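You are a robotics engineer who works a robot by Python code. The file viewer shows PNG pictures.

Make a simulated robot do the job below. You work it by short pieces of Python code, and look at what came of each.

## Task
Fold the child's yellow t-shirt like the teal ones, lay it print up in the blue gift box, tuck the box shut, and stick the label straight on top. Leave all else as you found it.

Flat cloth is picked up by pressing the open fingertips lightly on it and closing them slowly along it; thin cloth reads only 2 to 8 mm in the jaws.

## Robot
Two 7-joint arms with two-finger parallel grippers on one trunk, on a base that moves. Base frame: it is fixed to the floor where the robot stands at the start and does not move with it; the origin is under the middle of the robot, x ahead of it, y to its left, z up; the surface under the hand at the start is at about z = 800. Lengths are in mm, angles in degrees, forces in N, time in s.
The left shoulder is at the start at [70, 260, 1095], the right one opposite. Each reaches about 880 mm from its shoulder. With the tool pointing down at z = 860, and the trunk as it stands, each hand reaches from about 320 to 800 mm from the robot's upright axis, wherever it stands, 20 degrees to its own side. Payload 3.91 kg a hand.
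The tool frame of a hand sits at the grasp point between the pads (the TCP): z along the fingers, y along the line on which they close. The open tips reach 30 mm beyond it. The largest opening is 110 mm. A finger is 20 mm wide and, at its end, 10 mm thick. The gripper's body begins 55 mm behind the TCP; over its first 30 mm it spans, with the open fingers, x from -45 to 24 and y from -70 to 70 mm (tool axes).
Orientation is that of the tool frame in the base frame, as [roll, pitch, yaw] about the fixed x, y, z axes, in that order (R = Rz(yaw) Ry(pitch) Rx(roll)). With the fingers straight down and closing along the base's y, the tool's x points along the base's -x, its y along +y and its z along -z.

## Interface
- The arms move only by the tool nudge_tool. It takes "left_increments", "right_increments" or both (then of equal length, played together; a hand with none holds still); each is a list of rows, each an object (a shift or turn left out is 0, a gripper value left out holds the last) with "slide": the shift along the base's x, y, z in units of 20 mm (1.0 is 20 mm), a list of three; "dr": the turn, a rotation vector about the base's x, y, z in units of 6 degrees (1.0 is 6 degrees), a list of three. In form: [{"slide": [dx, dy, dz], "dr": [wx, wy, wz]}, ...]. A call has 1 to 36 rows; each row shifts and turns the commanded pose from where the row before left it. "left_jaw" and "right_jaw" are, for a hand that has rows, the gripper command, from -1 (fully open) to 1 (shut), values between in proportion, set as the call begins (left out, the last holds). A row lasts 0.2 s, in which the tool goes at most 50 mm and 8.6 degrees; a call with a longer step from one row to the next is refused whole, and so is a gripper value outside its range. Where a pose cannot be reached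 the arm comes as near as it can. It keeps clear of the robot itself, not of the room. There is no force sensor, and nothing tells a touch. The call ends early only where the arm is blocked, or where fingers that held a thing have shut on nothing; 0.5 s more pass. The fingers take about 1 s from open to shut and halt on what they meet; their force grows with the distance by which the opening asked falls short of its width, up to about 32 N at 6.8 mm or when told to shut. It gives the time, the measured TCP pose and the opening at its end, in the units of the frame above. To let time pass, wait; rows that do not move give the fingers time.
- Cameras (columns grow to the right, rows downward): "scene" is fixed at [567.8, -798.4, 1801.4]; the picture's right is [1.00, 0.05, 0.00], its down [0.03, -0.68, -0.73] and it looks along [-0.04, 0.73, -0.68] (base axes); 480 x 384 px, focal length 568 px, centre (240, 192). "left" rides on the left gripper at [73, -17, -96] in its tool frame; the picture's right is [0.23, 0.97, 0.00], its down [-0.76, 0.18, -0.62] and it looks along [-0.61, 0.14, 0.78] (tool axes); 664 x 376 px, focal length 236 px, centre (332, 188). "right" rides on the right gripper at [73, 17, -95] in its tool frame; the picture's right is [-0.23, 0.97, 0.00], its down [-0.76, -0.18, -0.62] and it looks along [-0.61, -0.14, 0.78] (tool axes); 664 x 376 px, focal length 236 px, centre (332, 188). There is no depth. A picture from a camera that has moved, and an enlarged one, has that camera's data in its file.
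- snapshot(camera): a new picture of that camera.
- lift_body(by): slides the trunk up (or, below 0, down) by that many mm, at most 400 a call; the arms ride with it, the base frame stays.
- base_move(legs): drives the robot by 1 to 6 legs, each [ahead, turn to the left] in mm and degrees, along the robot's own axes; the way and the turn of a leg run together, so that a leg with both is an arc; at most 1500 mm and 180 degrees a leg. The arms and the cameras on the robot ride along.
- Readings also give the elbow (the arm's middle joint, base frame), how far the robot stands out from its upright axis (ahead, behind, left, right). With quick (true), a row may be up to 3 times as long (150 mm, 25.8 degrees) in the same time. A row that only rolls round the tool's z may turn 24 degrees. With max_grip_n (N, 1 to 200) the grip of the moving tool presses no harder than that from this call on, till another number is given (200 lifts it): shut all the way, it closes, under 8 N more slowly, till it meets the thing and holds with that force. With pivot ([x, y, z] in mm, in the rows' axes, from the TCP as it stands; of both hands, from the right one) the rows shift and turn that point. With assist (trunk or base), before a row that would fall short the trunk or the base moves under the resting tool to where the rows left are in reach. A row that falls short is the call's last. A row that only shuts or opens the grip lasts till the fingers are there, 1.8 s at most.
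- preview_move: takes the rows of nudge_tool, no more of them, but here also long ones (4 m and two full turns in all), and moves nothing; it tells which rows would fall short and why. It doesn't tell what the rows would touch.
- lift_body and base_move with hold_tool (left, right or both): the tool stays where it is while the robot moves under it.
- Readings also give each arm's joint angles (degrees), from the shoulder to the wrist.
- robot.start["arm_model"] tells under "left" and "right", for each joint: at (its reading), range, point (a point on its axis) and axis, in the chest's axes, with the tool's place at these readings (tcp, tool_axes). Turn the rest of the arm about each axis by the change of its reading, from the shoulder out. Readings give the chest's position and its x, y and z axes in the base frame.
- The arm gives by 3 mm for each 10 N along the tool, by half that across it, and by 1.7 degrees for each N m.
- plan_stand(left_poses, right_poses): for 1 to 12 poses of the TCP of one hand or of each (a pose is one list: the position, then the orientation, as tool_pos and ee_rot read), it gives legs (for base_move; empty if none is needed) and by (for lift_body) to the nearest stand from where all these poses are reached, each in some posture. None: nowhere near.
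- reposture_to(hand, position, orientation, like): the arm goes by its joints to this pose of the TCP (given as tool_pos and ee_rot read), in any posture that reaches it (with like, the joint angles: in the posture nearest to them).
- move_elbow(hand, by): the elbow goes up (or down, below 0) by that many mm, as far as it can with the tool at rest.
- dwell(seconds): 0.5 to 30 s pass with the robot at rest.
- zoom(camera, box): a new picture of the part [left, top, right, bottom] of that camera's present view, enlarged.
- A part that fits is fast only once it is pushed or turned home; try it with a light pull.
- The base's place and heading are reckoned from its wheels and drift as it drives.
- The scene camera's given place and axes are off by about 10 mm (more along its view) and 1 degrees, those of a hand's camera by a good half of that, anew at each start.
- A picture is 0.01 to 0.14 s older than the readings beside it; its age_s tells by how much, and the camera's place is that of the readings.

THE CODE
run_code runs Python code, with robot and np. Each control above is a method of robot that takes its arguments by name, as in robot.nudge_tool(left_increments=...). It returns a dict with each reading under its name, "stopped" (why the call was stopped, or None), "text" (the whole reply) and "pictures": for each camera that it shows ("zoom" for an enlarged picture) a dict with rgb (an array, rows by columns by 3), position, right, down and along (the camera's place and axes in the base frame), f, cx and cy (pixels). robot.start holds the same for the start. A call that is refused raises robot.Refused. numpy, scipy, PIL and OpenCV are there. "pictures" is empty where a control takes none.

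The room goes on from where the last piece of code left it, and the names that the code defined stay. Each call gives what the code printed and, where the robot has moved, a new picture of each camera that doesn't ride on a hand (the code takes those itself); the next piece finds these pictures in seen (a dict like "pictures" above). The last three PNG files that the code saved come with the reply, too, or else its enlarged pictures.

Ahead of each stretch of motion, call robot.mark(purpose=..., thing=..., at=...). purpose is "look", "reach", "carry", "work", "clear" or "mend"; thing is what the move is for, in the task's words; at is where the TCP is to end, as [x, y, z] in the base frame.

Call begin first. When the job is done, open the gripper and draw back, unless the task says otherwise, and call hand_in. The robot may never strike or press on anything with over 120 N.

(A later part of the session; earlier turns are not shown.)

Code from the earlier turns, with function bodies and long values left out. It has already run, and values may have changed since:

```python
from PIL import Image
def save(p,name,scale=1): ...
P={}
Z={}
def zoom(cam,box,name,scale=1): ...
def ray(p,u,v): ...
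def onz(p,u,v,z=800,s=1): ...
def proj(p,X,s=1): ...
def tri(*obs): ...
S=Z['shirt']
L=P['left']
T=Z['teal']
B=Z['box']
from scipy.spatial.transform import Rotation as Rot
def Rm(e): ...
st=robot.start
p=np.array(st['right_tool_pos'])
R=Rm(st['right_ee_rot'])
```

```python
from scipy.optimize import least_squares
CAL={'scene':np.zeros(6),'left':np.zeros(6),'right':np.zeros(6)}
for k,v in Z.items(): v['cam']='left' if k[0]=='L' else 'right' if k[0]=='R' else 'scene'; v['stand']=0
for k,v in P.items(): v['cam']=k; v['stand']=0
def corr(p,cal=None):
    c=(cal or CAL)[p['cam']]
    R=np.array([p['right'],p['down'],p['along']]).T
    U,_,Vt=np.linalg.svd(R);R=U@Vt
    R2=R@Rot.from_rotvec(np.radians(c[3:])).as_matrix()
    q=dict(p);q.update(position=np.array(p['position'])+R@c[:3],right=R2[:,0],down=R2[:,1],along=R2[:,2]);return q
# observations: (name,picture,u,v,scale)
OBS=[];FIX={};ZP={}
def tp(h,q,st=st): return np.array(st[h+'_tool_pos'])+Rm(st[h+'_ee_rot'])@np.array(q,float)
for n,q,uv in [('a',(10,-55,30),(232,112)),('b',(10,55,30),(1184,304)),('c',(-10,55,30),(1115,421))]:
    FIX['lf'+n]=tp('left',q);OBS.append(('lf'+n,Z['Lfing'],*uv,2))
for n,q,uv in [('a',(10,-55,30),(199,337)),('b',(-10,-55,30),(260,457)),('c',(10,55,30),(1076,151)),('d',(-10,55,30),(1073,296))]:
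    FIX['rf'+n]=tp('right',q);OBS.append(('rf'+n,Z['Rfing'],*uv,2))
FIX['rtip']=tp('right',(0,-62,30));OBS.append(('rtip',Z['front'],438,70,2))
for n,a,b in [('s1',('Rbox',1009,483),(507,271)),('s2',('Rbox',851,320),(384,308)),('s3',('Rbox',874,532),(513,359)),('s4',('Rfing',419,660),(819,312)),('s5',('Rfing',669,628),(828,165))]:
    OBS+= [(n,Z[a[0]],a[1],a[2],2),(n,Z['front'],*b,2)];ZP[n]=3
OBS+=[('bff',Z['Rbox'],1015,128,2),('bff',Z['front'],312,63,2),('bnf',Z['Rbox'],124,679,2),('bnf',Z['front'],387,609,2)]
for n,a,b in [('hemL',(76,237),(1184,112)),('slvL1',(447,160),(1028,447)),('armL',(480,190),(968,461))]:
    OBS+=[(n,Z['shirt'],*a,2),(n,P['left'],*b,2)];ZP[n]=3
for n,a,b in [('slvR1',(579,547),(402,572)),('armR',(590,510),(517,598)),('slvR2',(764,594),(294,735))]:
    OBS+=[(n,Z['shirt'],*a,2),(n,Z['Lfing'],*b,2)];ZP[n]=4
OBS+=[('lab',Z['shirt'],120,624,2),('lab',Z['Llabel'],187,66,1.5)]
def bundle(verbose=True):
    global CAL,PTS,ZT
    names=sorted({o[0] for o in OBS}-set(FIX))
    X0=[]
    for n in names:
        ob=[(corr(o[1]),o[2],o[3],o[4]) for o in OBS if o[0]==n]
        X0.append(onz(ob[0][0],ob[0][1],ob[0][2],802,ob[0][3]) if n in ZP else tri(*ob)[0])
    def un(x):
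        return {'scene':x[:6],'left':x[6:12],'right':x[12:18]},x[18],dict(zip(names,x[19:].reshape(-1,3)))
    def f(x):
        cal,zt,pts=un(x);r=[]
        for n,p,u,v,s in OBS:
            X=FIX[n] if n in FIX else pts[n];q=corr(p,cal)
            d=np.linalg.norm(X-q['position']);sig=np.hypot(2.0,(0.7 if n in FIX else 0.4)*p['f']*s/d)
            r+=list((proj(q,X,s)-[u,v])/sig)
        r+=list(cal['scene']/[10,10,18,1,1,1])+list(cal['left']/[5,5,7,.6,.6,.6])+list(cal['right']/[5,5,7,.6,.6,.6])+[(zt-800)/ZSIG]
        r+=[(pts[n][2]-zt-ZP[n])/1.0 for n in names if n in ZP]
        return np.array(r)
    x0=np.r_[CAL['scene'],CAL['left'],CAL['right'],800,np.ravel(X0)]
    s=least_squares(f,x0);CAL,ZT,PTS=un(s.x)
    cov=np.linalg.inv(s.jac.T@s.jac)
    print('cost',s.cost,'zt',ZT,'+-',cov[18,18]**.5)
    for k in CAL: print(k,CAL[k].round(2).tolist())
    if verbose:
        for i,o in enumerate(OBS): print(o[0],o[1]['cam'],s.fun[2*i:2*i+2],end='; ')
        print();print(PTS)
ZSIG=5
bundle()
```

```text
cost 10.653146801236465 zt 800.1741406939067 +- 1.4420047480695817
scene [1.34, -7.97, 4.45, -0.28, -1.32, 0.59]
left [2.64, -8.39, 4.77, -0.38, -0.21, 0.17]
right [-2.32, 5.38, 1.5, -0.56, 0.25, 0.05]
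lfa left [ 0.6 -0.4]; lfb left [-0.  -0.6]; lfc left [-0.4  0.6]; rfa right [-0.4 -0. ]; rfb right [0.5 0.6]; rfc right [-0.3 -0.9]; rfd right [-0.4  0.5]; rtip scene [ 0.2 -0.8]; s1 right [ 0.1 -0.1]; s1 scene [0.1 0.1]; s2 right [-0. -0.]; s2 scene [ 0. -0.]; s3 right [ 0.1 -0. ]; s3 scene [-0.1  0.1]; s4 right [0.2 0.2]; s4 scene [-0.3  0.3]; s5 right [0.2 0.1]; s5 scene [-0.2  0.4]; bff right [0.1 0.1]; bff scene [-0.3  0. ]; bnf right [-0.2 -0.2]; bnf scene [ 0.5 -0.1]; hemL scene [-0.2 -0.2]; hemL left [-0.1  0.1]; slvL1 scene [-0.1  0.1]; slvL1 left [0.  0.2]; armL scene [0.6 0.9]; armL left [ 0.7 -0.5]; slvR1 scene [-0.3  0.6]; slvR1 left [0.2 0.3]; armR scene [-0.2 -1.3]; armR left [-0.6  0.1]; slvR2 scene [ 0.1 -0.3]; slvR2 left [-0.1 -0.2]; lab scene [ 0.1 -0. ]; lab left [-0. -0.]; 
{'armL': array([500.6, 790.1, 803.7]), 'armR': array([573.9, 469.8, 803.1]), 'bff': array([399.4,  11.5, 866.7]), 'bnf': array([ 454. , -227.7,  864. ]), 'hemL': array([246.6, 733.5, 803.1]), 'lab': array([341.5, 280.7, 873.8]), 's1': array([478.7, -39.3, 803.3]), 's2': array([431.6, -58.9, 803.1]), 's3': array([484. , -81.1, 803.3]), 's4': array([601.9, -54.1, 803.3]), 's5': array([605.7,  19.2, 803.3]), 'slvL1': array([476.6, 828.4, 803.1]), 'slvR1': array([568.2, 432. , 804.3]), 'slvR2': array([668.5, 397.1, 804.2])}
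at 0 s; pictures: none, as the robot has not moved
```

```python
import cv2
C=corr
hR=onz(C(L),528,111,803,2);hL=onz(C(L),1184,112,803,2)
print(hR,hL,np.degrees(np.arctan2(*(hL-hR)[[1,0]]))-90)
tl=onz(C(P['scene']),391,181,800,2.5);bl=onz(C(Z['Rbox']),74,492,800,2)
print(tl,bl,np.degrees(np.arctan2(*(tl-bl)[[1,0]]))-90)
TH=13.0
RT=Rot.from_euler('z',TH,degrees=True).as_matrix()
def T_(X): return RT.T@np.array(X,float)   # base->table
def B_(X): return RT@np.array(X,float)
print('table',T_(tl),T_(bl),T_(onz(C(P['scene']),836,131,800,2.5)))
print('hem',T_(hR),T_(hL))
for n,(u,v) in dict(hemL=(76,237),armpitL=(480,190),slvL1=(447,160),slvL2=(567,103),shL=(710,185),neckL=(808,255),neckR=(858,354),neckmid=(813,312),shR=(832,447),slvR2=(768,596),slvR1=(577,549),armpitR=(590,510),sideR=(400,531)).items():
    print(n,T_(onz(C(S),u,v,803,2)))
for z in (820,830,840):
  print(z,[T_(onz(C(T),u,v,z,2))[:2] for u,v in [(226,168),(445,147),(684,525),(600,610),(335,635),(400,500),(305,335)]])
print('lower collar',[T_(onz(C(T),555,655,z,2)) for z in (803,810)])
for n in ['bff','bnf','lab']: print(n,T_(PTS[n]))
for n,(u,v) in dict(nearfrontbot=(258,723),nearbackbot=(640,658),farbackin=(548,408),farfrontin=(228,455)).items(): print(n,T_(onz(C(B),u,v,801 if 'bot' in n else 803,2)))
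print('farfrontbot',T_(onz(C(Z['Rbox']),1087,83,800,2)))
def topview(p,u0,u1,v0,v1,z,name,res=1.0,grid=50,extra=None):
    # image: up=+u, left=+v
    q=C(p);us=np.arange(u1,u0,-res);vs=np.arange(v1,v0,-res)
    V,U=np.meshgrid(vs,us);X=np.stack([U,V,np.full_like(U,z)],-1)@RT.T-q['position']
    zz=X@q['along'];mx=q['cx']+q['f']*(X@q['right'])/zz-.5;my=q['cy']+q['f']*(X@q['down'])/zz-.5
    im=cv2.remap(np.asarray(p['rgb']).astype(np.uint8),mx.astype(np.float32),my.astype(np.float32),cv2.INTER_CUBIC)
    im[zz<=0]=0
    ov=im.copy()
    for g in range(int(np.ceil(u0/grid))*grid,int(u1),grid):
        y=int(round((u1-g)/res));cv2.line(ov,(0,y),(im.shape[1],y),(255,255,255),1);cv2.putText(im,str(g),(2,y-2),0,.45,(255,255,255),1);cv2.putText(ov,str(g),(2,y-2),0,.45,(255,255,255),1)
    for g in range(int(np.ceil(v0/grid))*grid,int(v1),grid):
        x=int(round((v1-g)/res));cv2.line(ov,(x,0),(x,im.shape[0]),(255,255,255),1);cv2.putText(im,str(g),(x+2,12),0,.45,(255,255,255),1);cv2.putText(ov,str(g),(x+2,12),0,.45,(255,255,255),1)
    im=cv2.addWeighted(im,.7,ov,.3,0)
    Image.fromarray(im).save(name+'.png');return im
topview(Z['shirt'],330,950,180,800,803,'top',0.7)
topview(Z['teal'],760,1000,-100,250,830,'topteal',0.4,grid=20);
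```

```text
[319.5 414.  803. ] [246.6 733.6 803. ] 12.857035020911155
[167.3 847.2 800. ] [ 425.9 -286.3  800. ] 12.849189051819195
table [353.6 787.9 800. ] [ 350.5 -374.8  800. ] [970.3 792.4 800. ]
hem [404.5 331.5 803. ] [405.3 659.4 803. ]
hemL [405.6 658.8 803. ]
armpitL [665.3 660.7 803. ]
slvL1 [651.  700.3 803. ]
slvL2 [742.  753.8 803. ]
shL [810.7 636.6 803. ]
neckL [850.5 546.8 803. ]
neckR [851.5 439.8 803. ]
neckmid [837.1 486.9 803. ]
shR [811.8 355.5 803. ]
slvR2 [742.5 235.4 803. ]
slvR1 [650.3 294.2 803. ]
armpitR [664.6 326.3 803. ]
sideR [557.6 328.6 803. ]
820 [array([840.2, 196.1]), array([918. , 192.2]), array([928. ,   0.7]), array([888.4, -29.6]), array([804.6, -24.5]), array([844.1,  28.4]), array([839.5, 108.8])]
830 [array([835.5, 184.9]), array([912.4, 181.1]), array([922.4,  -8.4]), array([883.2, -38.5]), array([800.3, -33.4]), array([839.4,  19. ]), array([834.8,  98.6])]
840 [array([830.8, 173.8]), array([906.9, 170.1]), array([916.8, -17.5]), array([878. , -47.3]), array([795.9, -42.2]), array([834.6,   9.6]), array([830.1,  88.4])]
lower collar [array([876.4, -30.5, 803. ]), array([872.9, -36.6, 810. ])]
bff [391.8 -78.7 866.7]
bnf [ 391.1 -324.   864. ]
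lab [395.9 196.7 873.8]
nearfrontbot [ 392.3 -323.3  801. ]
nearbackbot [ 666.8 -321.8  801. ]
farbackin [662.4 -86.6 803. ]
farfrontin [399.1 -86.6 803. ]
farfrontbot [392.3 -78.8 800. ]
at 0 s; pictures: top.png, topteal.png
```

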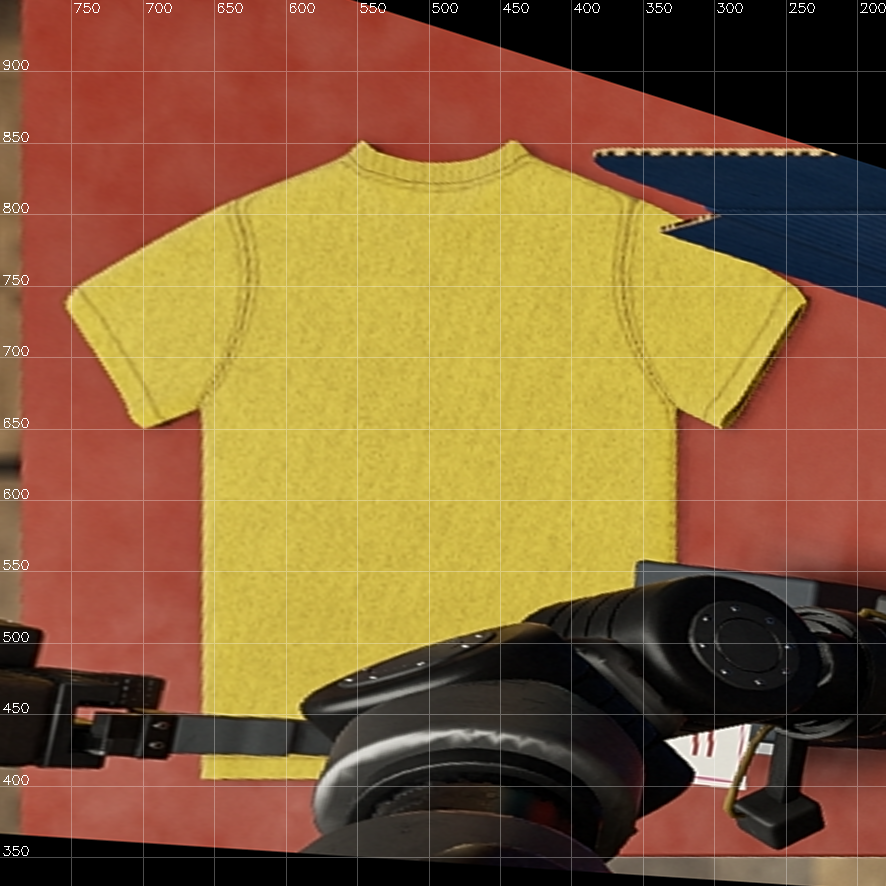

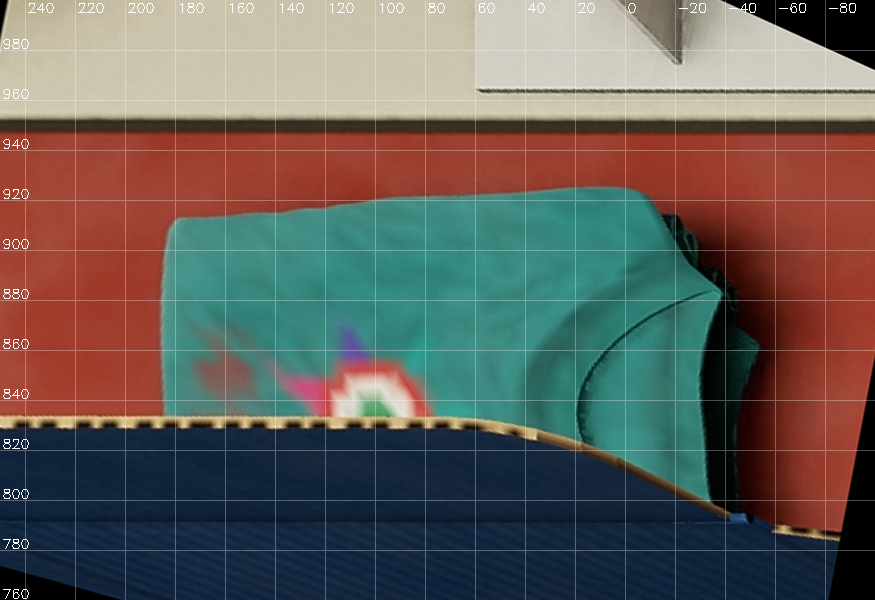

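```python
TH=12.9
RT=Rot.from_euler('z',TH,degrees=True).as_matrix()
R0=np.diag([-1.,1,-1])
def ori(yaw=0,lu=0,lv=0):
    # table-frame orientation; body leans toward +u by lu, toward +v by lv (deg)
    return Rot.from_rotvec(np.radians([-lv,lu,0])).as_matrix()@Rot.from_euler('z',yaw,degrees=True).as_matrix()@R0
def rows_from(p0,Ra,poses):
    rows=[]
    for p,R in poses:
        rows.append({'slide':[float(x) for x in (np.array(p)-p0)/20],'dr':[float(x) for x in np.degrees(Rot.from_matrix(R@Ra.T).as_rotvec())/6]})
        p0=np.array(p,float);Ra=R
    return rows
# kinematics
AM=robot.start['arm_model']
def fk(h,q):
    m=AM[h];R=np.eye(3);t=np.zeros(3);pts=[];axs=[]
    for i in range(7):
        a=R@np.array(m['axis'][i]);a/=np.linalg.norm(a);p=R@np.array(m['point'][i])+t
        pts.append(p);axs.append(a)
        Ri=Rot.from_rotvec(a*np.radians(q[i]-m['at'][i])).as_matrix()
        R=Ri@R;t=Ri@(t-p)+p
    return R@np.array(m['tcp'])+t,R@np.array(m['tool_axes']).T,np.array(pts),np.array(axs)
def ik(h,p,R,q0,w=0.02):
    rg=np.array(AM[h]['range']);q0=np.clip(q0,rg[:,0]+2.01,rg[:,1]-2.01)
    def f(q):
        pp,RR,_,_=fk(h,q);return np.r_[pp-p,np.degrees(Rot.from_matrix(RR@R.T).as_rotvec())*3,w*(q-q0)]
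    s=least_squares(f,q0,bounds=(rg[:,0]+2,rg[:,1]-2),max_nfev=60);return s.x,np.linalg.norm(s.fun[:6])
def prev_virtual(stand,left=None,right=None,st=None):
    st=st or robot.start
    kw={}
    Rs=Rot.from_euler('z',-stand[2],degrees=True).as_matrix()
    for h,ps in (('left',left),('right',right)):
        if ps: kw[h+'_increments']=rows_from(np.array(st[h+'_tool_pos']),Rm(st[h+'_ee_rot']),[(Rs@(np.array(p,float)-[stand[0],stand[1],0]),Rs@R) for p,R in ps])
    r=robot.preview_move(**kw);print(r['text']);return r
O=ori()
Lp=[((725,725,900),O),((725,725,830),O),((725,583,950),O),((725,450,840),O),((725,450,920),O),((600,600,950),O),((423,520,950),O),((423,350,900),O),((423,350,830),O),((423,455,840),O),((423,500,920),O),((820,570,880),ori(0,-20,12)),((820,570,830),ori(0,-20,12))]
Rp=[((423,640,900),O),((423,640,830),O),((423,583,880),O),((423,535,840),O),((423,500,920),O),((500,260,950),O),((725,260,950),O),((725,265,900),O),((725,265,830),O),((725,540,840),O),((725,450,920),O),((820,420,880),ori(0,-20,-12)),((820,420,830),ori(0,-20,-12))]
r=prev_virtual((60,495,0),Lp,Rp)
print(r.keys())
for h,ps in (('left',Lp),('right',Rp)):
    q=np.array(AM[h]['at'])
    for p,R in ps:
        q,e=ik(h,np.array(p)-[60,495,1094.6],R,q);print(h,p,q.round(0),round(e,1),fk(h,q)[2][3].round(0))
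```

```text
left hand would fall short: row 1, 2, 3, 4, 5, 6, 7, 8, 9, 10, 11, 12, 13 (row 1: joint 1, 2 at its end (1 is at the shoulder); short by 120.0 mm and 0.0 degrees; another posture of the arm reaches the last pose; with assist the robot looks for a place from which the rows are in reach)
right hand would fall short: row 6, 7, 8, 9, 10, 11, 12, 13 (row 6: joint 3, 7 at its end (1 is at the shoulder); short by 38.0 mm and 0.0 degrees; another posture of the arm reaches the last pose; with assist the robot looks for a place from which the rows are in reach)
dict_keys(['stopped', 'text', 'left hand would fall short', 'right hand would fall short', 'pictures'])
left (725, 725, 900) [-64. 145.  55.  92. -50.  16. 150.] 78.3 [369. 456. 127.]
left (725, 725, 830) [-64. 145.  44.  96. -36.  12. 153.] 95.9 [369. 459. 121.]
left (725, 583, 950) [-64. 145.  65. 101. -43.  12. 162.] 135.2 [369. 454. 131.]
left (725, 450, 840) [-64. 145.  54. 111. -22.   3. 168.] 243.0 [369. 456. 126.]
left (725, 450, 920) [-64. 145.  62. 109. -28.   6. 170.] 219.5 [369. 455. 130.]
left (600, 600, 950) [-64. 145.  72. 112. -57.  15. 170.] 84.0 [368. 453. 135.]
left (423, 520, 950) [-64. 145.  73. 132. -45.  15. 170.] 133.7 [368. 453. 136.]
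left (423, 350, 900) [-64. 145.  61. 137. -19.  -3. 170.] 247.8 [369. 455. 129.]
left (423, 350, 830) [-64. 145.  54. 138. -16.  -6. 170.] 266.5 [369. 456. 126.]
left (423, 455, 840) [-64. 145.  52. 138. -21.  -5. 170.] 185.2 [369. 457. 125.]
left (423, 500, 920) [-64. 145.  65. 135. -35.   6. 170.] 144.7 [369. 454. 131.]
left (820, 570, 880) [-64. 145.  50.  99. -18.  -0. 155.] 167.4 [369. 458. 124.]
left (820, 570, 830) [-64. 145.  45. 101. -15.  -2. 155.] 188.1 [369. 459. 122.]
right (423, 640, 900) [ 107.  -21.  -93.   91.  -79.   16. -157.] 3.5 [397. -96. 100.]
right (423, 640, 830) [  95.  -21.  -95.   90.  -82.    4. -159.] 6.4 [411. -96.  25.]
right (423, 583, 880) [ 103.  -14.  -92.  103.  -82.   11. -153.] 0.0 [ 422. -140.   78.]
right (423, 535, 840) [  98.   -8.  -96.  111.  -81.    5. -151.] 0.0 [ 438. -180.   48.]
right (423, 500, 920) [ 107.   -1.  -89.  119.  -82.   15. -149.] 0.0 [ 430. -223.  113.]
right (500, 260, 950) [ 143.   19. -145.  128.  -40.   20. -170.] 23.0 [ 309. -367.  275.]
right (725, 260, 950) [ 128.   12. -145.   88.  -40.   26. -170.] 91.1 [ 381. -325.  208.]
right (725, 265, 900) [ 122.   11. -145.   88.  -40.   22. -170.] 88.3 [ 400. -317.  179.]
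right (725, 265, 830) [ 115.   10. -145.   86.  -41.   16. -170.] 88.6 [ 422. -310.  133.]
right (725, 540, 840) [ 109.  -18. -145.   56.  -32.   40. -170.] 40.6 [ 415. -129.   89.]
right (725, 450, 920) [ 120.   -7. -145.   70.  -32.   41. -170.] 44.5 [ 405. -194.  166.]
right (820, 420, 880) [ 111.   -2. -145.   64.  -25.   18. -170.] 56.2 [ 431. -230.  114.]
right (820, 420, 830) [ 106.   -2. -145.   63.  -25.   14. -170.] 60.1 [ 439. -226.   81.]
at 0 s; pictures: scene
```

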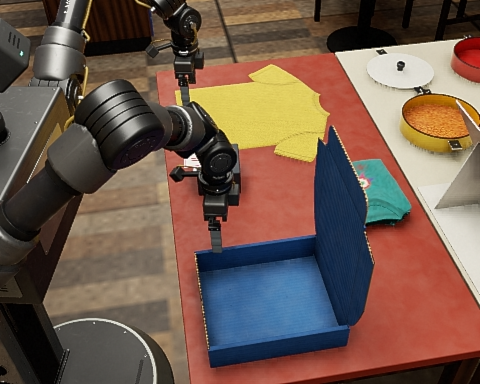

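```python
def ikn(h,p,R,q0,it=80,center=0.0,qc=None):
    # damped LS with null-space drift away from limits
    rg=np.array(AM[h]['range']);q=np.array(q0,float);mid=rg.mean(1);half=(rg[:,1]-rg[:,0])/2
    for k in range(it):
        pp,RR,pts,axs=fk(h,q)
        e=np.r_[p-pp,Rot.from_matrix(R@RR.T).as_rotvec()*200]
        J=np.vstack([np.cross(axs,pp-pts).T,axs.T*200])
        Ji=J.T@np.linalg.inv(J@J.T+25*np.eye(6))
        dq=Ji@e
        if center and k<it-8:
            s=(q-mid)/half;g=-s**5
            dq+=(np.eye(7)-np.linalg.pinv(J)@J)@g*center
        m=np.abs(dq).max()
        if m>.25:dq*=.25/m
        q=np.clip(q+np.degrees(dq),rg[:,0]+1,rg[:,1]-1)
        if not center and np.linalg.norm(e)<.3:break
    pp,RR,pts,axs=fk(h,q)
    return q,np.linalg.norm(np.r_[p-pp,Rot.from_matrix(R@RR.T).as_rotvec()*200])
rng=np.random.default_rng(0)
def sols(h,p,R,n=30):
    rg=np.array(AM[h]['range']);out=[]
    for i in range(n):
        q,e=ikn(h,np.array(p,float),R,rng.uniform(rg[:,0],rg[:,1]),it=70,center=.3)
        if e<2 and all(np.abs(q-o).max()>15 for o in out): out.append(q)
    return out
for yaw in (0,180):
  for h,p in (('left',(725,725,830)),('left',(423,350,830)),('right',(423,640,830)),('right',(725,265,830))):
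    for q in sols(h,np.array(p)-[60,495,1094.6],ori(yaw),20): print(yaw,h,p,q.round(0),fk(h,q)[2][3].round(0))
```

```text
0 left (725, 725, 830) [  99.  -18.  118.   53.   75.   22. -125.] [435. 167.  43.]
0 left (725, 725, 830) [  98.   13. -115.   52.  -76.   21.  130.] [443. 316.  39.]
0 right (725, 265, 830) [  98.   13. -115.   52.  -76.   21.  130.] [ 443. -316.   39.]
0 right (725, 265, 830) [  99.  -18.  118.   53.   75.   22. -125.] [ 436. -167.   43.]
180 left (725, 725, 830) [101. -18. 123.  54.  71.  25.  52.] [435. 169.  51.]
180 left (725, 725, 830) [ 100.   12. -120.   54.  -72.   24.  -47.] [442. 315.  48.]
180 right (725, 265, 830) [ 100.   12. -120.   54.  -72.   24.  -47.] [ 443. -315.   48.]
180 right (725, 265, 830) [101. -18. 124.  55.  70.  26.  51.] [ 435. -169.   53.]
at 0 s; pictures: none, as the robot has not moved
```

```python
from scipy.optimize import minimize
def best(h,p,R,q0):
    rg=np.array(AM[h]['range'])
    def ce(x):
        pp,RR,_,_=fk(h,x[:7]);return np.r_[(pp-p)/10,np.degrees(Rot.from_matrix(RR@R.T).as_rotvec())]
    s=minimize(lambda x:-x[7],np.r_[q0,0],jac=lambda x:np.r_[np.zeros(7),-1],method='SLSQP',constraints=[{'type':'eq','fun':ce},{'type':'ineq','fun':lambda x:np.r_[x[:7]-rg[:,0]-x[7],rg[:,1]-x[:7]-x[7]]}],options=dict(maxiter=60,ftol=1e-3))
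    return s.x[:7],s.x[7],np.linalg.norm(ce(s.x))
O=ori(180)
keys=[((725,725,830),O),((725,583,950),O),((725,450,840),O),((423,350,830),O),((423,455,840),O),((820,570,830),ori(180,-20,12)),((620,570,1020),ori(180,0,12)),((430,570,850),ori(180,0,12)),((620,570,835),ori(180,0,12))]
for su,dz in ((60,0),(60,60),(60,120)):
    print(su,dz)
    for p,R in keys:
        q,m,e=best('left',np.array(p)-[su,495,1094.6+dz],R,[110,10,-120,70,-60,24,-20]);print('  ',p,q.round(0),round(m,1),round(e,1),fk('left',q)[2][3].round(0))
```

```text
60 0
   (725, 725, 830) [ 103.   12. -128.   57.  -65.   29.  -42.] 18.7 0.0 [441. 312.  63.]
   (725, 583, 950) [ 112.  -10. -135.   41.  -72.   51.  -40.] 11.5 0.0 [421. 173. 115.]
   (725, 450, 840) [  98.  -28. -163.   27.  -35.   66.   -3.] -16.1 0.0 [401.  75.  14.]
   (423, 350, 830) [ 95. -23. -95.  87. -84.   5.  20.] 0.2 0.0 [406.  85.  25.]
   (423, 455, 840) [ 105.   -9. -104.  112.  -70.    8.   31.] 14.4 0.0 [429. 174.  88.]
   (820, 570, 830) [  96.   -2. -126.   40.  -45.   23.  -33.] 20.9 0.0 [447. 221.  23.]
   (620, 570, 1020) [ 127.   12. -119.   88.  -56.   39.   -8.] 27.9 0.0 [380. 310. 213.]
   (430, 570, 850) [ 106.   17. -107.  133.  -60.   -2.   24.] 11.3 0.0 [429. 345.  90.]
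   (620, 570, 835) [ 105.   13. -117.   90.  -54.   17.  -10.] 29.9 0.0 [436. 320.  82.]
60 60
   (725, 725, 830) [  95.   11. -126.   53.  -63.   25.  -44.] 20.6 0.0 [446. 308.  17.]
   (725, 583, 950) [ 106.   -7. -132.   45.  -69.   42.  -36.] 15.4 0.0 [433. 188.  85.]
   (725, 450, 840) [  89.  -28. -170.   22.  -27.   65.    4.] -22.6 0.0 [400.  76. -34.]
   (423, 350, 830) [ 85. -23. -97.  83. -84.  -4.  16.] -0.1 0.0 [404.  83. -31.]
   (423, 455, 840) [  96.  -10. -108.  109.  -71.   -0.   28.] 13.5 0.0 [437. 168.  30.]
   (820, 570, 830) [  89.   -4. -128.   34.  -41.   22.  -34.] 18.9 0.0 [445. 208. -23.]
   (620, 570, 1020) [ 120.   13. -118.   91.  -55.   31.   -7.] 28.8 0.0 [402. 317. 175.]
   (430, 570, 850) [  94.   17. -107.  129.  -64.  -11.   19.] 14.7 0.0 [439. 345.  18.]
   (620, 570, 835) [  97.   13. -117.   87.  -54.   11.  -14.] 30.4 0.0 [444. 317.  32.]
60 120
   (725, 725, 830) [  88.    9. -125.   45.  -62.   22.  -48.] 22.1 0.0 [446. 294. -34.]
   (725, 583, 950) [ 100.   -7. -131.   45.  -65.   37.  -34.] 16.0 0.0 [440. 190.  47.]
   (725, 450, 840) [  77.  -27. -185.    9.   -2.   69.   26.] -2280955246300595.5 0.4 [ 394.   92. -104.]
   (423, 350, 830) [ 76. -23. -99.  77. -84. -12.  10.] -0.0 0.0 [394.  84. -89.]
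   (423, 455, 840) [  87.  -10. -111.  103.  -71.   -7.   23.] 13.2 0.0 [437. 167. -28.]
   (820, 570, 830) [  79.  -10. -134.   16.  -37.   30.  -36.] 12.7 0.0 [428. 170. -89.]
   (620, 570, 1020) [ 113.   13. -118.   91.  -55.   24.   -8.] 29.4 0.0 [420. 320. 133.]
   (430, 570, 850) [  85.   18. -108.  124.  -64.  -18.   12.] 20.3 0.0 [437. 347. -43.]
   (620, 570, 835) [  89.   12. -116.   81.  -53.    7.  -19.] 31.2 0.0 [445. 311. -19.]
at 0 s; pictures: none, as the robot has not moved
```

```python
LL=C(Z['Llabel'])
for n,uv,z in [('lab0',(187,66),874),('lab1',(453,98),874),('lab2',(356,386),874),('plateR',(162,162),872),('plateL',(567,204),872),('topFR',(153,190),872),('topFL',(615,238),872),('topBR',(338,494),872),('topBL',(680,520),872),('botFL',(703,160),800),('botBL',(742,410),800)]:
    print(n,T_(onz(LL,*uv,z,1.5)))
print('scene topBL',T_(onz(C(S),392,504,872,2)),'botBR',T_(onz(C(S),410,750,800,2)))
def seg(a,b,c,d):
    t=np.linspace(0,1,15)[:,None];A=a+(b-a)*t;Bq=c+(d-c)*t
    return np.linalg.norm(A[:,None]-Bq[None],axis=2).min()
def caps(h,q):
    p,R,pts,_=fk(h,q)
    return [(pts[1],pts[3],65),(pts[3],pts[4],50),(pts[4],pts[5],45),(pts[5],p-R[:,2]*70,50),(p+R@[0,-45,-70],p+R@[0,45,-70],28),(p+R@[73,0,-96],p+R@[73,0,-96],28),(p-R[:,2]*55,p+R[:,2]*25,18)]
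def clear(ql,qr): return min(seg(a,b,c,d)-r1-r2 for a,b,r1 in caps('left',ql) for c,d,r2 in caps('right',qr))
def rel(stand,p,R,dz=0):
    Rs=Rot.from_euler('z',-stand[2],degrees=True).as_matrix()
    return Rs@(np.array(p,float)-[stand[0],stand[1],1094.6+dz]),Rs@R
Q0=[110,10,-120,70,-60,24,-20]
for stand in [(60,495,25),(60,470,25),(60,470,30),(50,450,30)]:
    print(stand)
    for pl,pr in [((423,645,830),(728,730,830)),((423,583,875),(728,583,950)),((423,533,838),(728,450,840))]:
        ql,ml,el=best('left',*rel(stand,pl,O),Q0);qr,mr,er=best('right',*rel(stand,pr,O),Q0)
        print('  ',ql.round(0),round(ml),round(el,1),qr.round(0),round(mr),round(er,1),'clear',round(clear(ql,qr)))
```

```text
lab0 [395.5 197.5 874. ]
lab1 [402.5 257.3 874. ]
lab2 [485.7 185.3 874. ]
plateR [418.2 172.8 872. ]
plateL [429.  273.4 872. ]
topFR [425.4 165.  872. ]
topFL [438.4 282.9 872. ]
topBR [532.6 150.1 872. ]
topBL [545.1 268.2 872. ]
botFL [439.1 281.3 800. ]
botBL [546.1 268.  800. ]
scene topBL [544.2 267.9 872. ] botBR [533.5 157.4 800. ]
(60, 495, 25)
   [ 106.   -5. -109.  111.  -66.    8.   -0.] 18 0.0 [  96.  -18. -161.   26.  -42.   64.    6.] -14 0.0 clear 17
   [108. -12. -99. 106. -73.  13.   4.] 11 0.0 [ 117.   10. -131.   66.  -68.   39.  -11.] 16 0.0 clear 121
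   [ 98. -20. -96.  98. -81.   6.   3.] 3 0.0 [ 110.   32. -127.   86.  -64.   18.  -12.] 20 0.0 clear 144
(60, 470, 25)
   [ 107.   -2. -112.  113.  -63.    8.   -2.] 21 0.0 [  93.  -20. -173.   20.  -22.   72.   24.] -26 0.0 clear 28
   [ 109.   -9. -102.  109.  -70.   13.    3.] 14 0.0 [ 116.    6. -132.   61.  -69.   41.  -12.] 15 0.0 clear 124
   [100. -16. -98. 102. -77.   7.   3.] 7 0.0 [ 109.   28. -127.   83.  -64.   20.  -11.] 20 0.0 clear 158
(60, 470, 30)
   [ 105.   -6. -108.  107.  -67.    9.   -7.] 17 0.0 [  96.  -14. -157.   27.  -49.   60.    1.] -10 0.0 clear 26
   [107. -13. -98. 103. -74.  13.  -3.] 10 0.0 [ 118.   15. -131.   70.  -68.   37.   -7.] 16 0.0 clear 133
   [ 97. -21. -95.  96. -82.   6.  -3.] 2 0.0 [ 111.   36. -128.   90.  -65.   17.   -9.] 19 0.0 clear 150
(50, 450, 30)
   [ 106.   -4. -110.  105.  -65.   10.  -11.] 19 0.0 [  93.  -15. -171.   21.  -26.   71.   22.] -24 0.0 clear 29
   [ 108.  -11. -101.  103.  -72.   14.   -6.] 12 0.0 [ 116.   10. -132.   62.  -69.   40.  -11.] 15 0.0 clear 128
   [ 99. -18. -97.  96. -79.   7.  -6.] 5 0.0 [ 110.   33. -128.   85.  -65.   19.  -10.] 19 0.0 clear 161
at 0 s; pictures: none, as the robot has not moved
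```

```python
for stand,lean,dz in [((70,520,25),0,0),((70,540,22),0,0),((70,510,25),-8,0),((70,495,25),-8,0),((70,510,25),-8,-50),((100,520,25),0,0),((70,500,22),-10,0)]:
    print(stand,lean,dz)
    for pl,pr in [((423,645,830),(728,730,830)),((423,533,838),(728,450,840))]:
        ql,ml,el=best('left',*rel(stand,pl,O,dz),Q0);qr,mr,er=best('right',*rel(stand,pr,ori(180,lean),dz),Q0)
        print('  ',ql.round(0),round(ml),round(el,1),qr.round(0),round(mr),round(er,1),'clear',round(clear(ql,qr)))
```

```text
(70, 520, 25) 0 0
   [ 104.   -8. -105.  111.  -69.    7.    3.] 15 0.0 [  96.  -14. -141.   28.  -66.   49.  -15.] 6 0.0 clear 20
   [ 96. -23. -93.  96. -84.   5.   4.] 0 0.0 [ 111.   36. -128.   91.  -65.   16.  -12.] 19 0.0 clear 129
(70, 540, 22) 0 0
   [ 104.   -8. -105.  112.  -69.    6.    8.] 15 0.0 [  96.  -16. -143.   28.  -64.   50.  -16.] 4 0.0 clear 12
   [ 96. -23. -93.  96. -84.   5.   7.] 0 0.0 [ 110.   34. -127.   89.  -64.   17.  -15.] 20 0.0 clear 122
(70, 510, 25) -8 0
   [ 105.   -7. -107.  112.  -68.    7.    3.] 16 0.0 [  99.  -10. -130.   39.  -66.   29.  -10.] 13 0.0 clear 47
   [ 97. -22. -94.  98. -83.   5.   5.] 1 0.0 [ 111.   36. -127.   97.  -64.    6.   -6.] 20 0.0 clear 140
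(70, 495, 25) -8 0
   [ 106.   -5. -108.  113.  -66.    7.    2.] 18 0.0 [  98.  -14. -138.   35.  -62.   37.   -7.] 9 0.0 clear 35
   [ 98. -19. -96. 100. -80.   6.   5.] 4 0.0 [ 111.   34. -126.   96.  -63.    7.   -5.] 21 0.0 clear 149
(70, 510, 25) -8 -50
   [ 112.   -6. -104.  113.  -67.   14.    4.] 17 0.0 [ 104.  -10. -130.   40.  -69.   33.  -12.] 13 0.0 clear 49
   [106. -21. -92. 100. -80.  13.   6.] 2 0.0 [ 118.   35. -128.   98.  -65.   12.   -6.] 19 0.0 clear 140
(100, 520, 25) 0 0
   [ 104.   -8. -105.  118.  -69.    5.   10.] 15 0.0 [ 100.   -8. -127.   44.  -68.   34.  -10.] 15 0.0 clear 72
   [ 110.  -25. -104.  106.  -63.   11.   16.] -2 0.0 [ 112.   37. -127.   99.  -64.   14.   -6.] 20 0.0 clear 130
(70, 500, 22) -10 0
   [ 107.   -3. -110.  116.  -64.    6.    5.] 20 0.0 [  98.  -19. -143.   32.  -58.   40.   -5.] 4 0.0 clear 21
   [ 99. -18. -97. 103. -79.   6.   9.] 5 0.0 [ 110.   30. -126.   94.  -63.    5.   -6.] 21 0.0 clear 150
at 0 s; pictures: none, as the robot has not moved
```

```python
DR={0:np.zeros(3)};STAND=0   # odometry drift per stand: true = Rz(dth)*told + d
def Dm(k): d=DR[k];return Rot.from_euler('z',d[2],degrees=True).as_matrix(),np.array([d[0],d[1],0.])
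def to_odo(p,R=None):
    Rd,t=Dm(STAND);pp=Rd.T@(RT@np.array(p,float)-t)
    return pp if R is None else (pp,Rd.T@RT@R)
def from_odo(p,R=None):
    Rd,t=Dm(STAND);pp=RT.T@(Rd@np.array(p,float)+t)
    return pp if R is None else (pp,RT.T@Rd@R)
_corr0=corr
def corr(p,cal=None,dr=None):
    q=_corr0(p,cal)
    if p['cam']!='scene':
        d=(dr or DR)[p['stand']];Rd=Rot.from_euler('z',d[2],degrees=True).as_matrix()
        q.update(position=Rd@q['position']+[d[0],d[1],0],right=Rd@q['right'],down=Rd@q['down'],along=Rd@q['along'])
    return q
C=corr
LAST=dict(robot.start);CMD={}
def upd(r,reset=()):
    LAST.update({k:v for k,v in r.items() if k not in('pictures',)})
    for h in reset: CMD[h]=(np.array(LAST[h+'_tool_pos'],float),Rm(LAST[h+'_ee_rot']))
    return r
upd({},('left','right'))
def cur(h): return from_odo(*CMD[h])
def meas(h): return from_odo(LAST[h+'_tool_pos'],Rm(LAST[h+'_ee_rot']))
def show(r=None):
    if r is not None and r.get('stopped'): print('STOPPED',r['stopped'])
    for h in ('left','right'):
        p,R=meas(h);pc,Rc=cur(h)
        print(h,'at',p,'err',p-pc,'ang',round(np.degrees(Rot.from_matrix(R@Rc.T).magnitude()),1),'gap',LAST[h+'_finger_gap'],'q',np.round(LAST[h+'_joint angles']).astype(int).tolist())
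    b=LAST['robot x, y, heading'];print('base',from_odo([b[0],b[1],0])[:2],round(b[2]+DR[STAND][2]-TH,1),'chest z',LAST['chest position'][2],'t',LAST['time'])
def eul(R): return [float(x) for x in Rot.from_matrix(R).as_euler('xyz',degrees=True)]
def mark(purpose,thing,p): robot.mark(purpose=purpose,thing=thing,at=[float(round(x,1)) for x in to_odo(p)])
def repost(h,p,R,like=None):
    pp,RR=to_odo(p,R);kw={} if like is None else {'like':[float(x) for x in like]}
    return upd(robot.reposture_to(hand=h,position=[float(x) for x in pp],orientation=eul(RR),**kw),(h,))
def snap(cam,name=None,scale=2):
    p=robot.snapshot(camera=cam)['pictures'][cam];p['cam']=cam;p['stand']=STAND
    if name: Z[name]=p;save(p,name+'.png',scale)
    return p
def zoom(cam,box,name,scale=2,sv=True):
    p=robot.zoom(camera=cam,box=[int(b) for b in box])['pictures']['zoom'];p['cam']=cam;p['stand']=STAND;Z[name]=p
    if sv: save(p,name+'.png',scale)
    return p
def base_now():
    b=LAST['robot x, y, heading'];return np.r_[from_odo([b[0],b[1],0])[:2],b[2]+DR[STAND][2]-TH]
def drive(legs,**kw):
    global STAND
    r=upd(robot.base_move(legs=[[float(a),float(b)] for a,b in legs],**kw),('left','right'))
    DR[STAND+1]=DR[STAND].copy();STAND+=1
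    return r
def legs_to(u,v,hd,back=False):
    b=base_now();d=np.array([u,v])-b[:2];a=np.degrees(np.arctan2(d[1],d[0]))+(180 if back else 0);w=lambda x:(x+180)%360-180
    return [[0,w(a-b[2])],[np.linalg.norm(d)*(-1 if back else 1),0],[0,w(hd-a)]]
Rl=Rot.from_euler('z',155,degrees=True).as_matrix()@R0
ql,m,e=best('left',np.array([420,270,980-1094.6]),Rl,Q0);print(ql,m,e)
p,R=from_odo([417,271,980],Rl)
mark('reach','yellow t-shirt',p)
r=repost('left',p,R,ql);print(r['text']);show(r)
print(legs_to(70,505,25))
snap('left','L1')
```

```text
[ 134.9   38.8 -121.3  128.2  -68.2   26.   -30. ] 15.75686532144378 0.00014529013930803157
Traceback (most recent call last):
  File "code15", line 59, in <module>
    r=repost('left',p,R,ql);print(r['text']);show(r)
  File "code15", line 36, in repost
    return upd(robot.reposture_to(hand=h,position=[float(x) for x in pp],orientation=eul(RR),**kw),(h,))
               ~~~~~~~~~~~~~~~~~~^^^^^^^^^^^^^^^^^^^^^^^^^^^^^^^^^^^^^^^^^^^^^^^^^^^^^^^^^^^^^^^^^
Refused: it found no way there; nothing moved
at 0 s; pictures: scene
```

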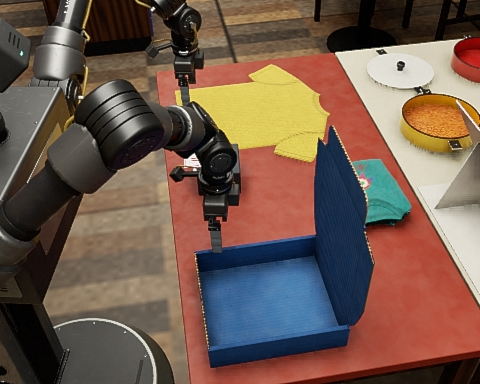

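```python
def jpath(h,qa,qb,other=None):
    ps=np.array([fk(h,qa+(qb-qa)*t)[0] for t in np.linspace(0,1,21)])
    a,b=ps[0],ps[-1];d=b-a;n=max(d@d,1e-6)
    dev=max(np.linalg.norm(x-a-d*np.clip((x-a)@d/n,0,1)) for x in ps)
    sink=min(a[2],b[2])-ps[:,2].min()
    cl=None
    if other is not None:
        cl=min((clear(qa+(qb-qa)*t,other) if h=='left' else clear(other,qa+(qb-qa)*t)) for t in np.linspace(0,1,11))
    return round(dev),round(sink),cl and round(cl)
qa=np.array(AM['left']['at']);qr=np.array(AM['right']['at'])
print(jpath('left',qa,ql,qr))
print(np.array([fk('left',qa+(ql-qa)*t)[0] for t in np.linspace(0,1,9)]))
for p in [(420,270,980),(420,350,980),(450,420,980),(400,350,940),(500,300,980),(400,450,980),(420,350,1050)]:
  for seed in ([110,30,-110,120,-70,10,-30],[90,40,-95,120,-80,0,-30],[135,40,-120,120,-70,26,-30]):
    q,e=ikn('left',np.array(p)-[0,0,1094.6],Rl,seed);print(p,q.round(0),round(e,1),jpath('left',qa,q,qr))
```

```text
(92, 88, 87)
[[ 336.2  486.5 -111.5]
 [ 316.4  492.6 -141.1]
 [ 320.1  463.2 -176. ]
 [ 341.1  408.9 -198.3]
 [ 365.3  344.9 -201.7]
 [ 383.   287.7 -191.1]
 [ 394.1  251.4 -174.1]
 [ 405.2  244.9 -151.6]
 [ 420.   270.  -114.6]]
(420, 270, 980) [ 126.   42. -107.  128.  -79.   25.  -30.] 0.0 (91, 86, 98)
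(420, 270, 980) [ 123.   42. -103.  128.  -83.   25.  -31.] 0.2 (90, 86, 101)
(420, 270, 980) [ 134.   39. -120.  128.  -70.   26.  -30.] 0.0 (92, 88, 88)
(420, 350, 980) [ 131.   52. -115.  125.  -83.   25.  -46.] 0.2 (98, 90, 167)
(420, 350, 980) [ 131.   52. -115.  125.  -83.   25.  -46.] 0.2 (98, 90, 167)
(420, 350, 980) [ 138.   49. -126.  125.  -75.   26.  -45.] 0.0 (102, 94, 158)
(450, 420, 980) [ 136.   55. -127.  112.  -83.   24.  -64.] 0.2 (114, 105, 222)
(450, 420, 980) [ 136.   55. -127.  112.  -83.   24.  -64.] 0.2 (114, 105, 222)
(450, 420, 980) [ 139.   53. -132.  113.  -79.   25.  -64.] 0.0 (119, 108, 218)
(400, 350, 940) [ 125.   55. -113.  131.  -82.   19.  -41.] 0.0 (91, 63, 172)
(400, 350, 940) [ 124.   55. -111.  131.  -83.   19.  -41.] 0.2 (90, 63, 174)
(400, 350, 940) [ 134.   52. -127.  131.  -73.   19.  -41.] 0.0 (92, 67, 163)
(500, 300, 980) [ 124.   39. -113.  107.  -81.   24.  -50.] 0.0 (113, 109, 122)
(500, 300, 980) [ 123.   39. -111.  107.  -83.   24.  -50.] 0.2 (112, 108, 124)
(500, 300, 980) [ 131.   36. -125.  109.  -72.   27.  -48.] 0.0 (118, 111, 110)
(400, 450, 980) [ 148.   61. -137.  120.  -83.   24.  -65.] 0.2 (112, 99, 246)
(400, 450, 980) [ 148.   61. -137.  120.  -83.   24.  -65.] 0.2 (112, 99, 246)
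(400, 450, 980) [ 148.   61. -137.  120.  -83.   24.  -65.] 0.2 (112, 99, 246)
(420, 350, 1050) [ 144.   48. -122.  120.  -83.   35.  -50.] 0.2 (110, 73, 173)
(420, 350, 1050) [ 144.   48. -122.  120.  -83.   35.  -50.] 0.2 (110, 73, 173)
(420, 350, 1050) [ 146.   47. -124.  120.  -81.   36.  -50.] 0.0 (113, 74, 169)
at 0 s; pictures: none, as the robot has not moved
```

```python
def lowest(h,qa,qb):
    z=[]
    for t in np.linspace(0,1,21):
        p,R,_,_=fk(h,qa+(qb-qa)*t);z.append(min((p+R@np.array(c))[2] for c in [(10,65,30),(-10,65,30),(10,-65,30),(-10,-65,30),(95,0,-80)]))
    return round(min(z)+1094.6)
for p in [(380,-20,900),(380,-20,930),(380,100,930),(380,200,920),(360,250,930),(360,350,920),(340,400,920),(340,300,950)]:
  for yaw,lu in ((155,0),(155,-15),(155,-30)):
    R=ori(yaw,lu)
    q,m,e=best('left',np.array(p)-[0,0,1094.6],R,Q0);print(p,yaw,lu,q.round(0),round(m),round(e,1),jpath('left',qa,q),lowest('left',qa,q))
```

```text
(380, -20, 900) 155 0 [ 115.   -4. -104.  114.  -65.   17.    4.] 19 0.0 (98, 33, None) 816
(380, -20, 900) 155 -15 [ 118.   -9. -104.  122.  -70.    3.   15.] 14 0.0 (101, 37, None) 812
(380, -20, 900) 155 -30 [ 158. -104. -228.  129.   92.  -10.   37.] -81 0.0 (311, 141, None) 724
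(380, -20, 930) 155 0 [ 120.   -3. -103.  114.  -64.   21.    4.] 20 0.0 (97, 47, None) 830
(380, -20, 930) 155 -15 [ 123.   -8. -102.  122.  -69.    7.   15.] 15 0.0 (98, 50, None) 829
(380, -20, 930) 155 -30 [ 167. -102. -226.  129.   98.   -5.   34.] -79 0.0 (295, 138, None) 753
(380, 100, 930) 155 0 [ 121.   14. -106.  130.  -65.   18.    1.] 14 0.0 (81, 47, None) 836
(380, 100, 930) 155 -15 [ 120.   10. -101.  140.  -73.    3.   14.] 4 0.0 (87, 54, None) 831
(380, 100, 930) 155 -30 [ 158.  -25. -147.  146.  -13.  -21.   19.] -2 0.0 (169, 30, None) 849
(380, 200, 920) 155 0 [ 121.   31. -110.  138.  -68.   15.   -9.] 6 0.0 (80, 45, None) 835
(380, 200, 920) 155 -15 [ 146.    8. -150.  147.  -28.   -9.   -5.] -3 0.0 (120, 45, None) 831
(380, 200, 920) 155 -30 [ 147.   -7. -158.  155.  -21.  -35.    4.] -11 0.0 (166, 57, None) 814
(360, 250, 930) 155 0 [ 124.   40. -110.  144.  -71.   17.  -13.] 0 0.0 (76, 48, None) 844
(360, 250, 930) 155 -15 [ 149.   17. -155.  152.  -30.  -10.  -12.] -8 0.0 (124, 56, None) 832
(360, 250, 930) 155 -30 [ 148.    5. -163.  160.  -22.  -39.   -7.] -16 0.0 (165, 74, None) 810
(360, 350, 920) 155 0 [ 143.   49. -143.  140.  -60.   14.  -36.] 4 0.0 (79, 56, None) 817
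(360, 350, 920) 155 -15 [ 149.   49. -151.  150.  -54.   -5.  -31.] -6 0.0 (87, 59, None) 809
(360, 350, 920) 155 -30 [ 151.   46. -161.  158.  -47.  -31.  -29.] -14 0.0 (106, 75, None) 791
(340, 400, 920) 155 0 [ 116.    6. -213.  145. -150. -158.  122.] -66 0.0 (289, 228, None) 633
(340, 400, 920) 155 -15 [ 158.   65. -153.  150.  -66.   -1.  -41.] -6 0.0 (76, 54, None) 814
(340, 400, 920) 155 -30 [ 165.   69. -161.  158.  -65.  -19.  -40.] -14 0.0 (84, 59, None) 807
(340, 300, 950) 155 0 [ 131.   50. -112.  147.  -74.   22.  -19.] -3 0.0 (73, 55, None) 855
(340, 300, 950) 155 -15 [ 157.   30. -158.  155.  -37.   -5.  -20.] -11 0.0 (121, 70, None) 838
(340, 300, 950) 155 -30 [ 155.   22. -166.  163.  -29.  -34.  -18.] -19 0.0 (151, 88, None) 817
at 0 s; pictures: none, as the robot has not moved
```

```python
legs=legs_to(70,505,25);print(legs)
mark('reach','yellow t-shirt',(465,735,934))
r=drive(legs);print(r['text']);show(r)
snap('left','L1');snap('right','R1');
```

```text
[[0, np.float64(94.67113431689194)], [np.float64(508.4707759944877), 0], [0, np.float64(-56.771134316891946)]]
time: 9.7
left_tool_pos: [-87.1, 1075.7, 982.5]
left_ee_rot: [-179.9, 0.0, -141.1]
left_finger_gap: 110.0
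left_joint angles: [-3.4, 125.2, 3.6, 128.2, -66.1, 26.6, 136.2]
left_elbow: [-311.0, 999.0, 1312.0]
right_tool_pos: [285.5, 802.7, 934.3]
right_ee_rot: [-180.0, -0.1, -141.0]
right_finger_gap: 110.0
right_joint angles: [133.1, -12.8, -129.1, 99.4, -34.7, 34.3, -155.6]
right_elbow: [325.0, 586.0, 1329.0]
trunk travel left (down, up): [-605.0, 335.0]
robot x, y, heading: [-40.1, 484.9, 38.8]
stands out: [510.0, 280.0, 650.0, 330.0]
chest position: [-42.6, 485.3, 1094.6]
chest axes: [[0.778, 0.6282, 0.0], [-0.6282, 0.778, -0.0004], [-0.0003, 0.0003, 1.0]]
left at [ 155.2 1068.   982.5] err [0. 0. 0.] ang 0.0 gap 110.0 q [-3, 125, 4, 128, -66, 27, 136]
right at [457.5 718.7 934.3] err [0. 0. 0.] ang 0.0 gap 110.0 q [133, -13, -129, 99, -35, 34, -156]
base [ 69.2 481.6] 25.9 chest z 1094.6 t 9.7
at 10 s; pictures: scene, L1.png, R1.png
```

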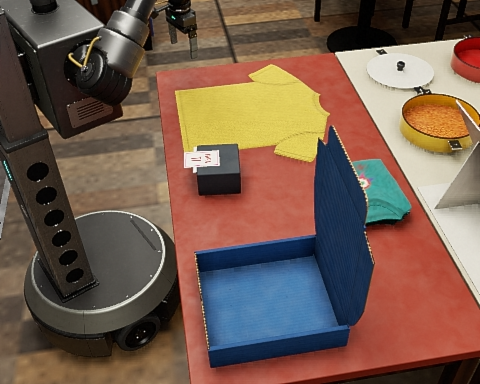

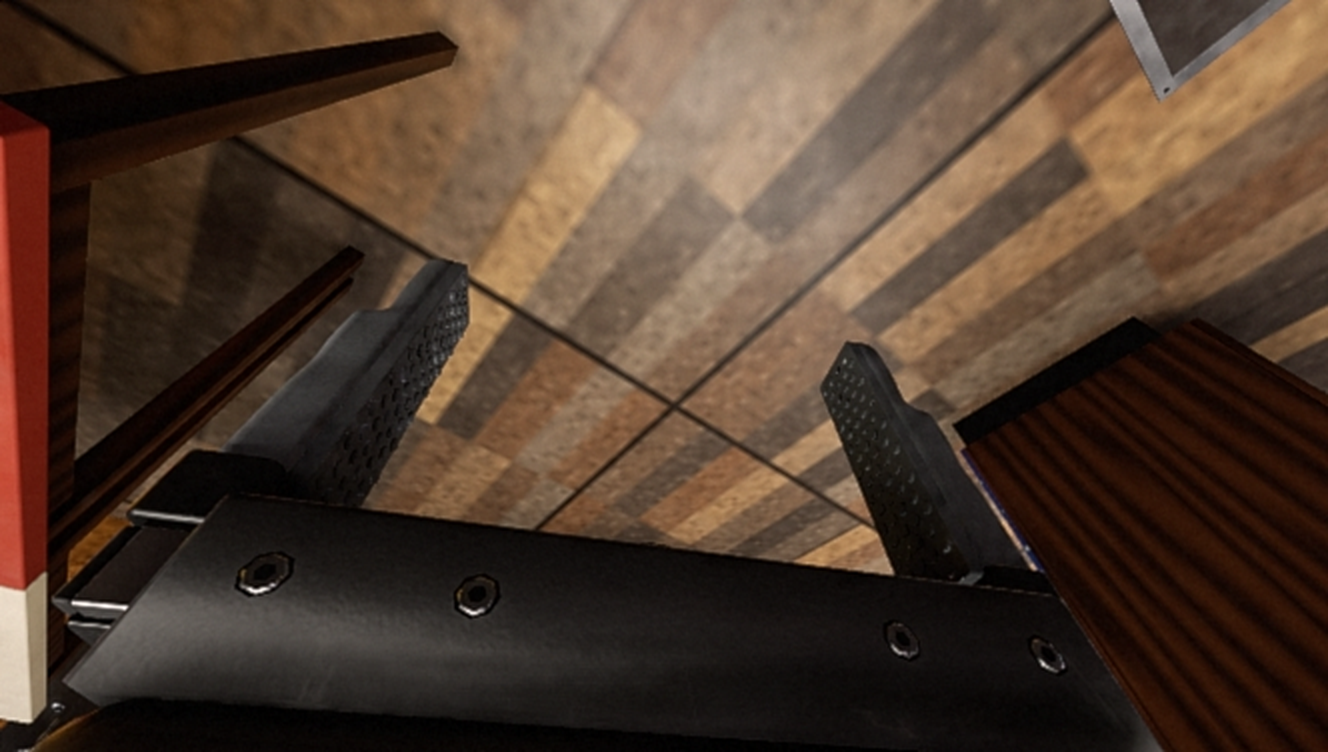

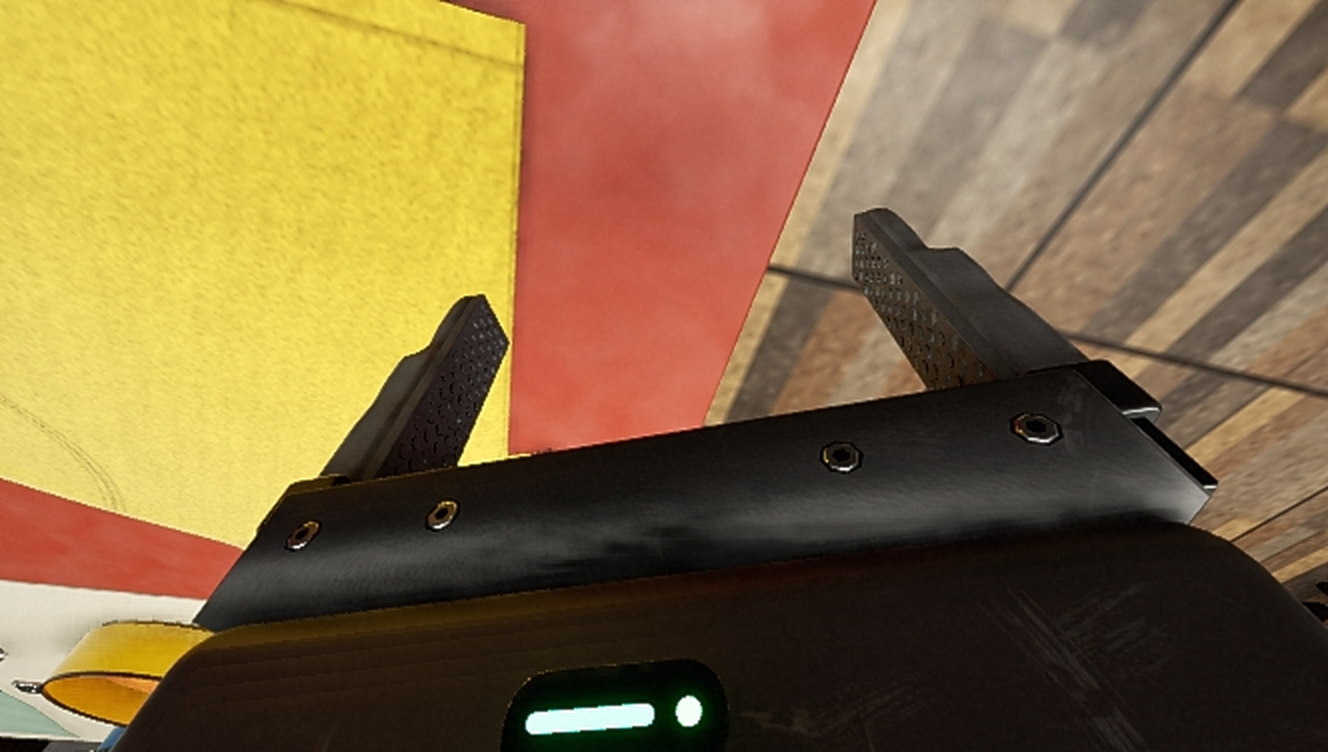

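```python
zoom('scene',[160,50,350,190],'shirt1')
zoom('scene',[175,135,250,200],'disp1')
zoom('scene',[150,0,230,64],'tip1')
R1=C(Z['R1'])
for uv,z in [((525,24),803),((440,1),803),((509,452),803),((876,1),800),((704,423),800)]: print(uv,T_(onz(R1,*uv,z,2)))
for q in [(10,-55,30),(-10,-55,30),(10,-63,30),(-10,-63,30),(10,55,30),(-10,55,30)]: print(q,proj(C(Z['tip1']),tp('right',q,LAST),2))
```

```text
(525, 24) [412.6 651.8 803. ]
(440, 1) [412.8 620.  803. ]
(509, 452) [666.4 651.9 803. ]
(876, 1) [375.  782.8 800. ]
(704, 423) [609.7 781.7 800. ]
(10, -55, 30) [523.6 715.2]
(-10, -55, 30) [589.1 690.8]
(10, -63, 30) [540.2 727.9]
(-10, -63, 30) [605.8 703.3]
(10, 55, 30) [304.1 547.3]
(-10, 55, 30) [368.2 524.5]
at 10 s; pictures: shirt1.png, disp1.png, tip1.png
```

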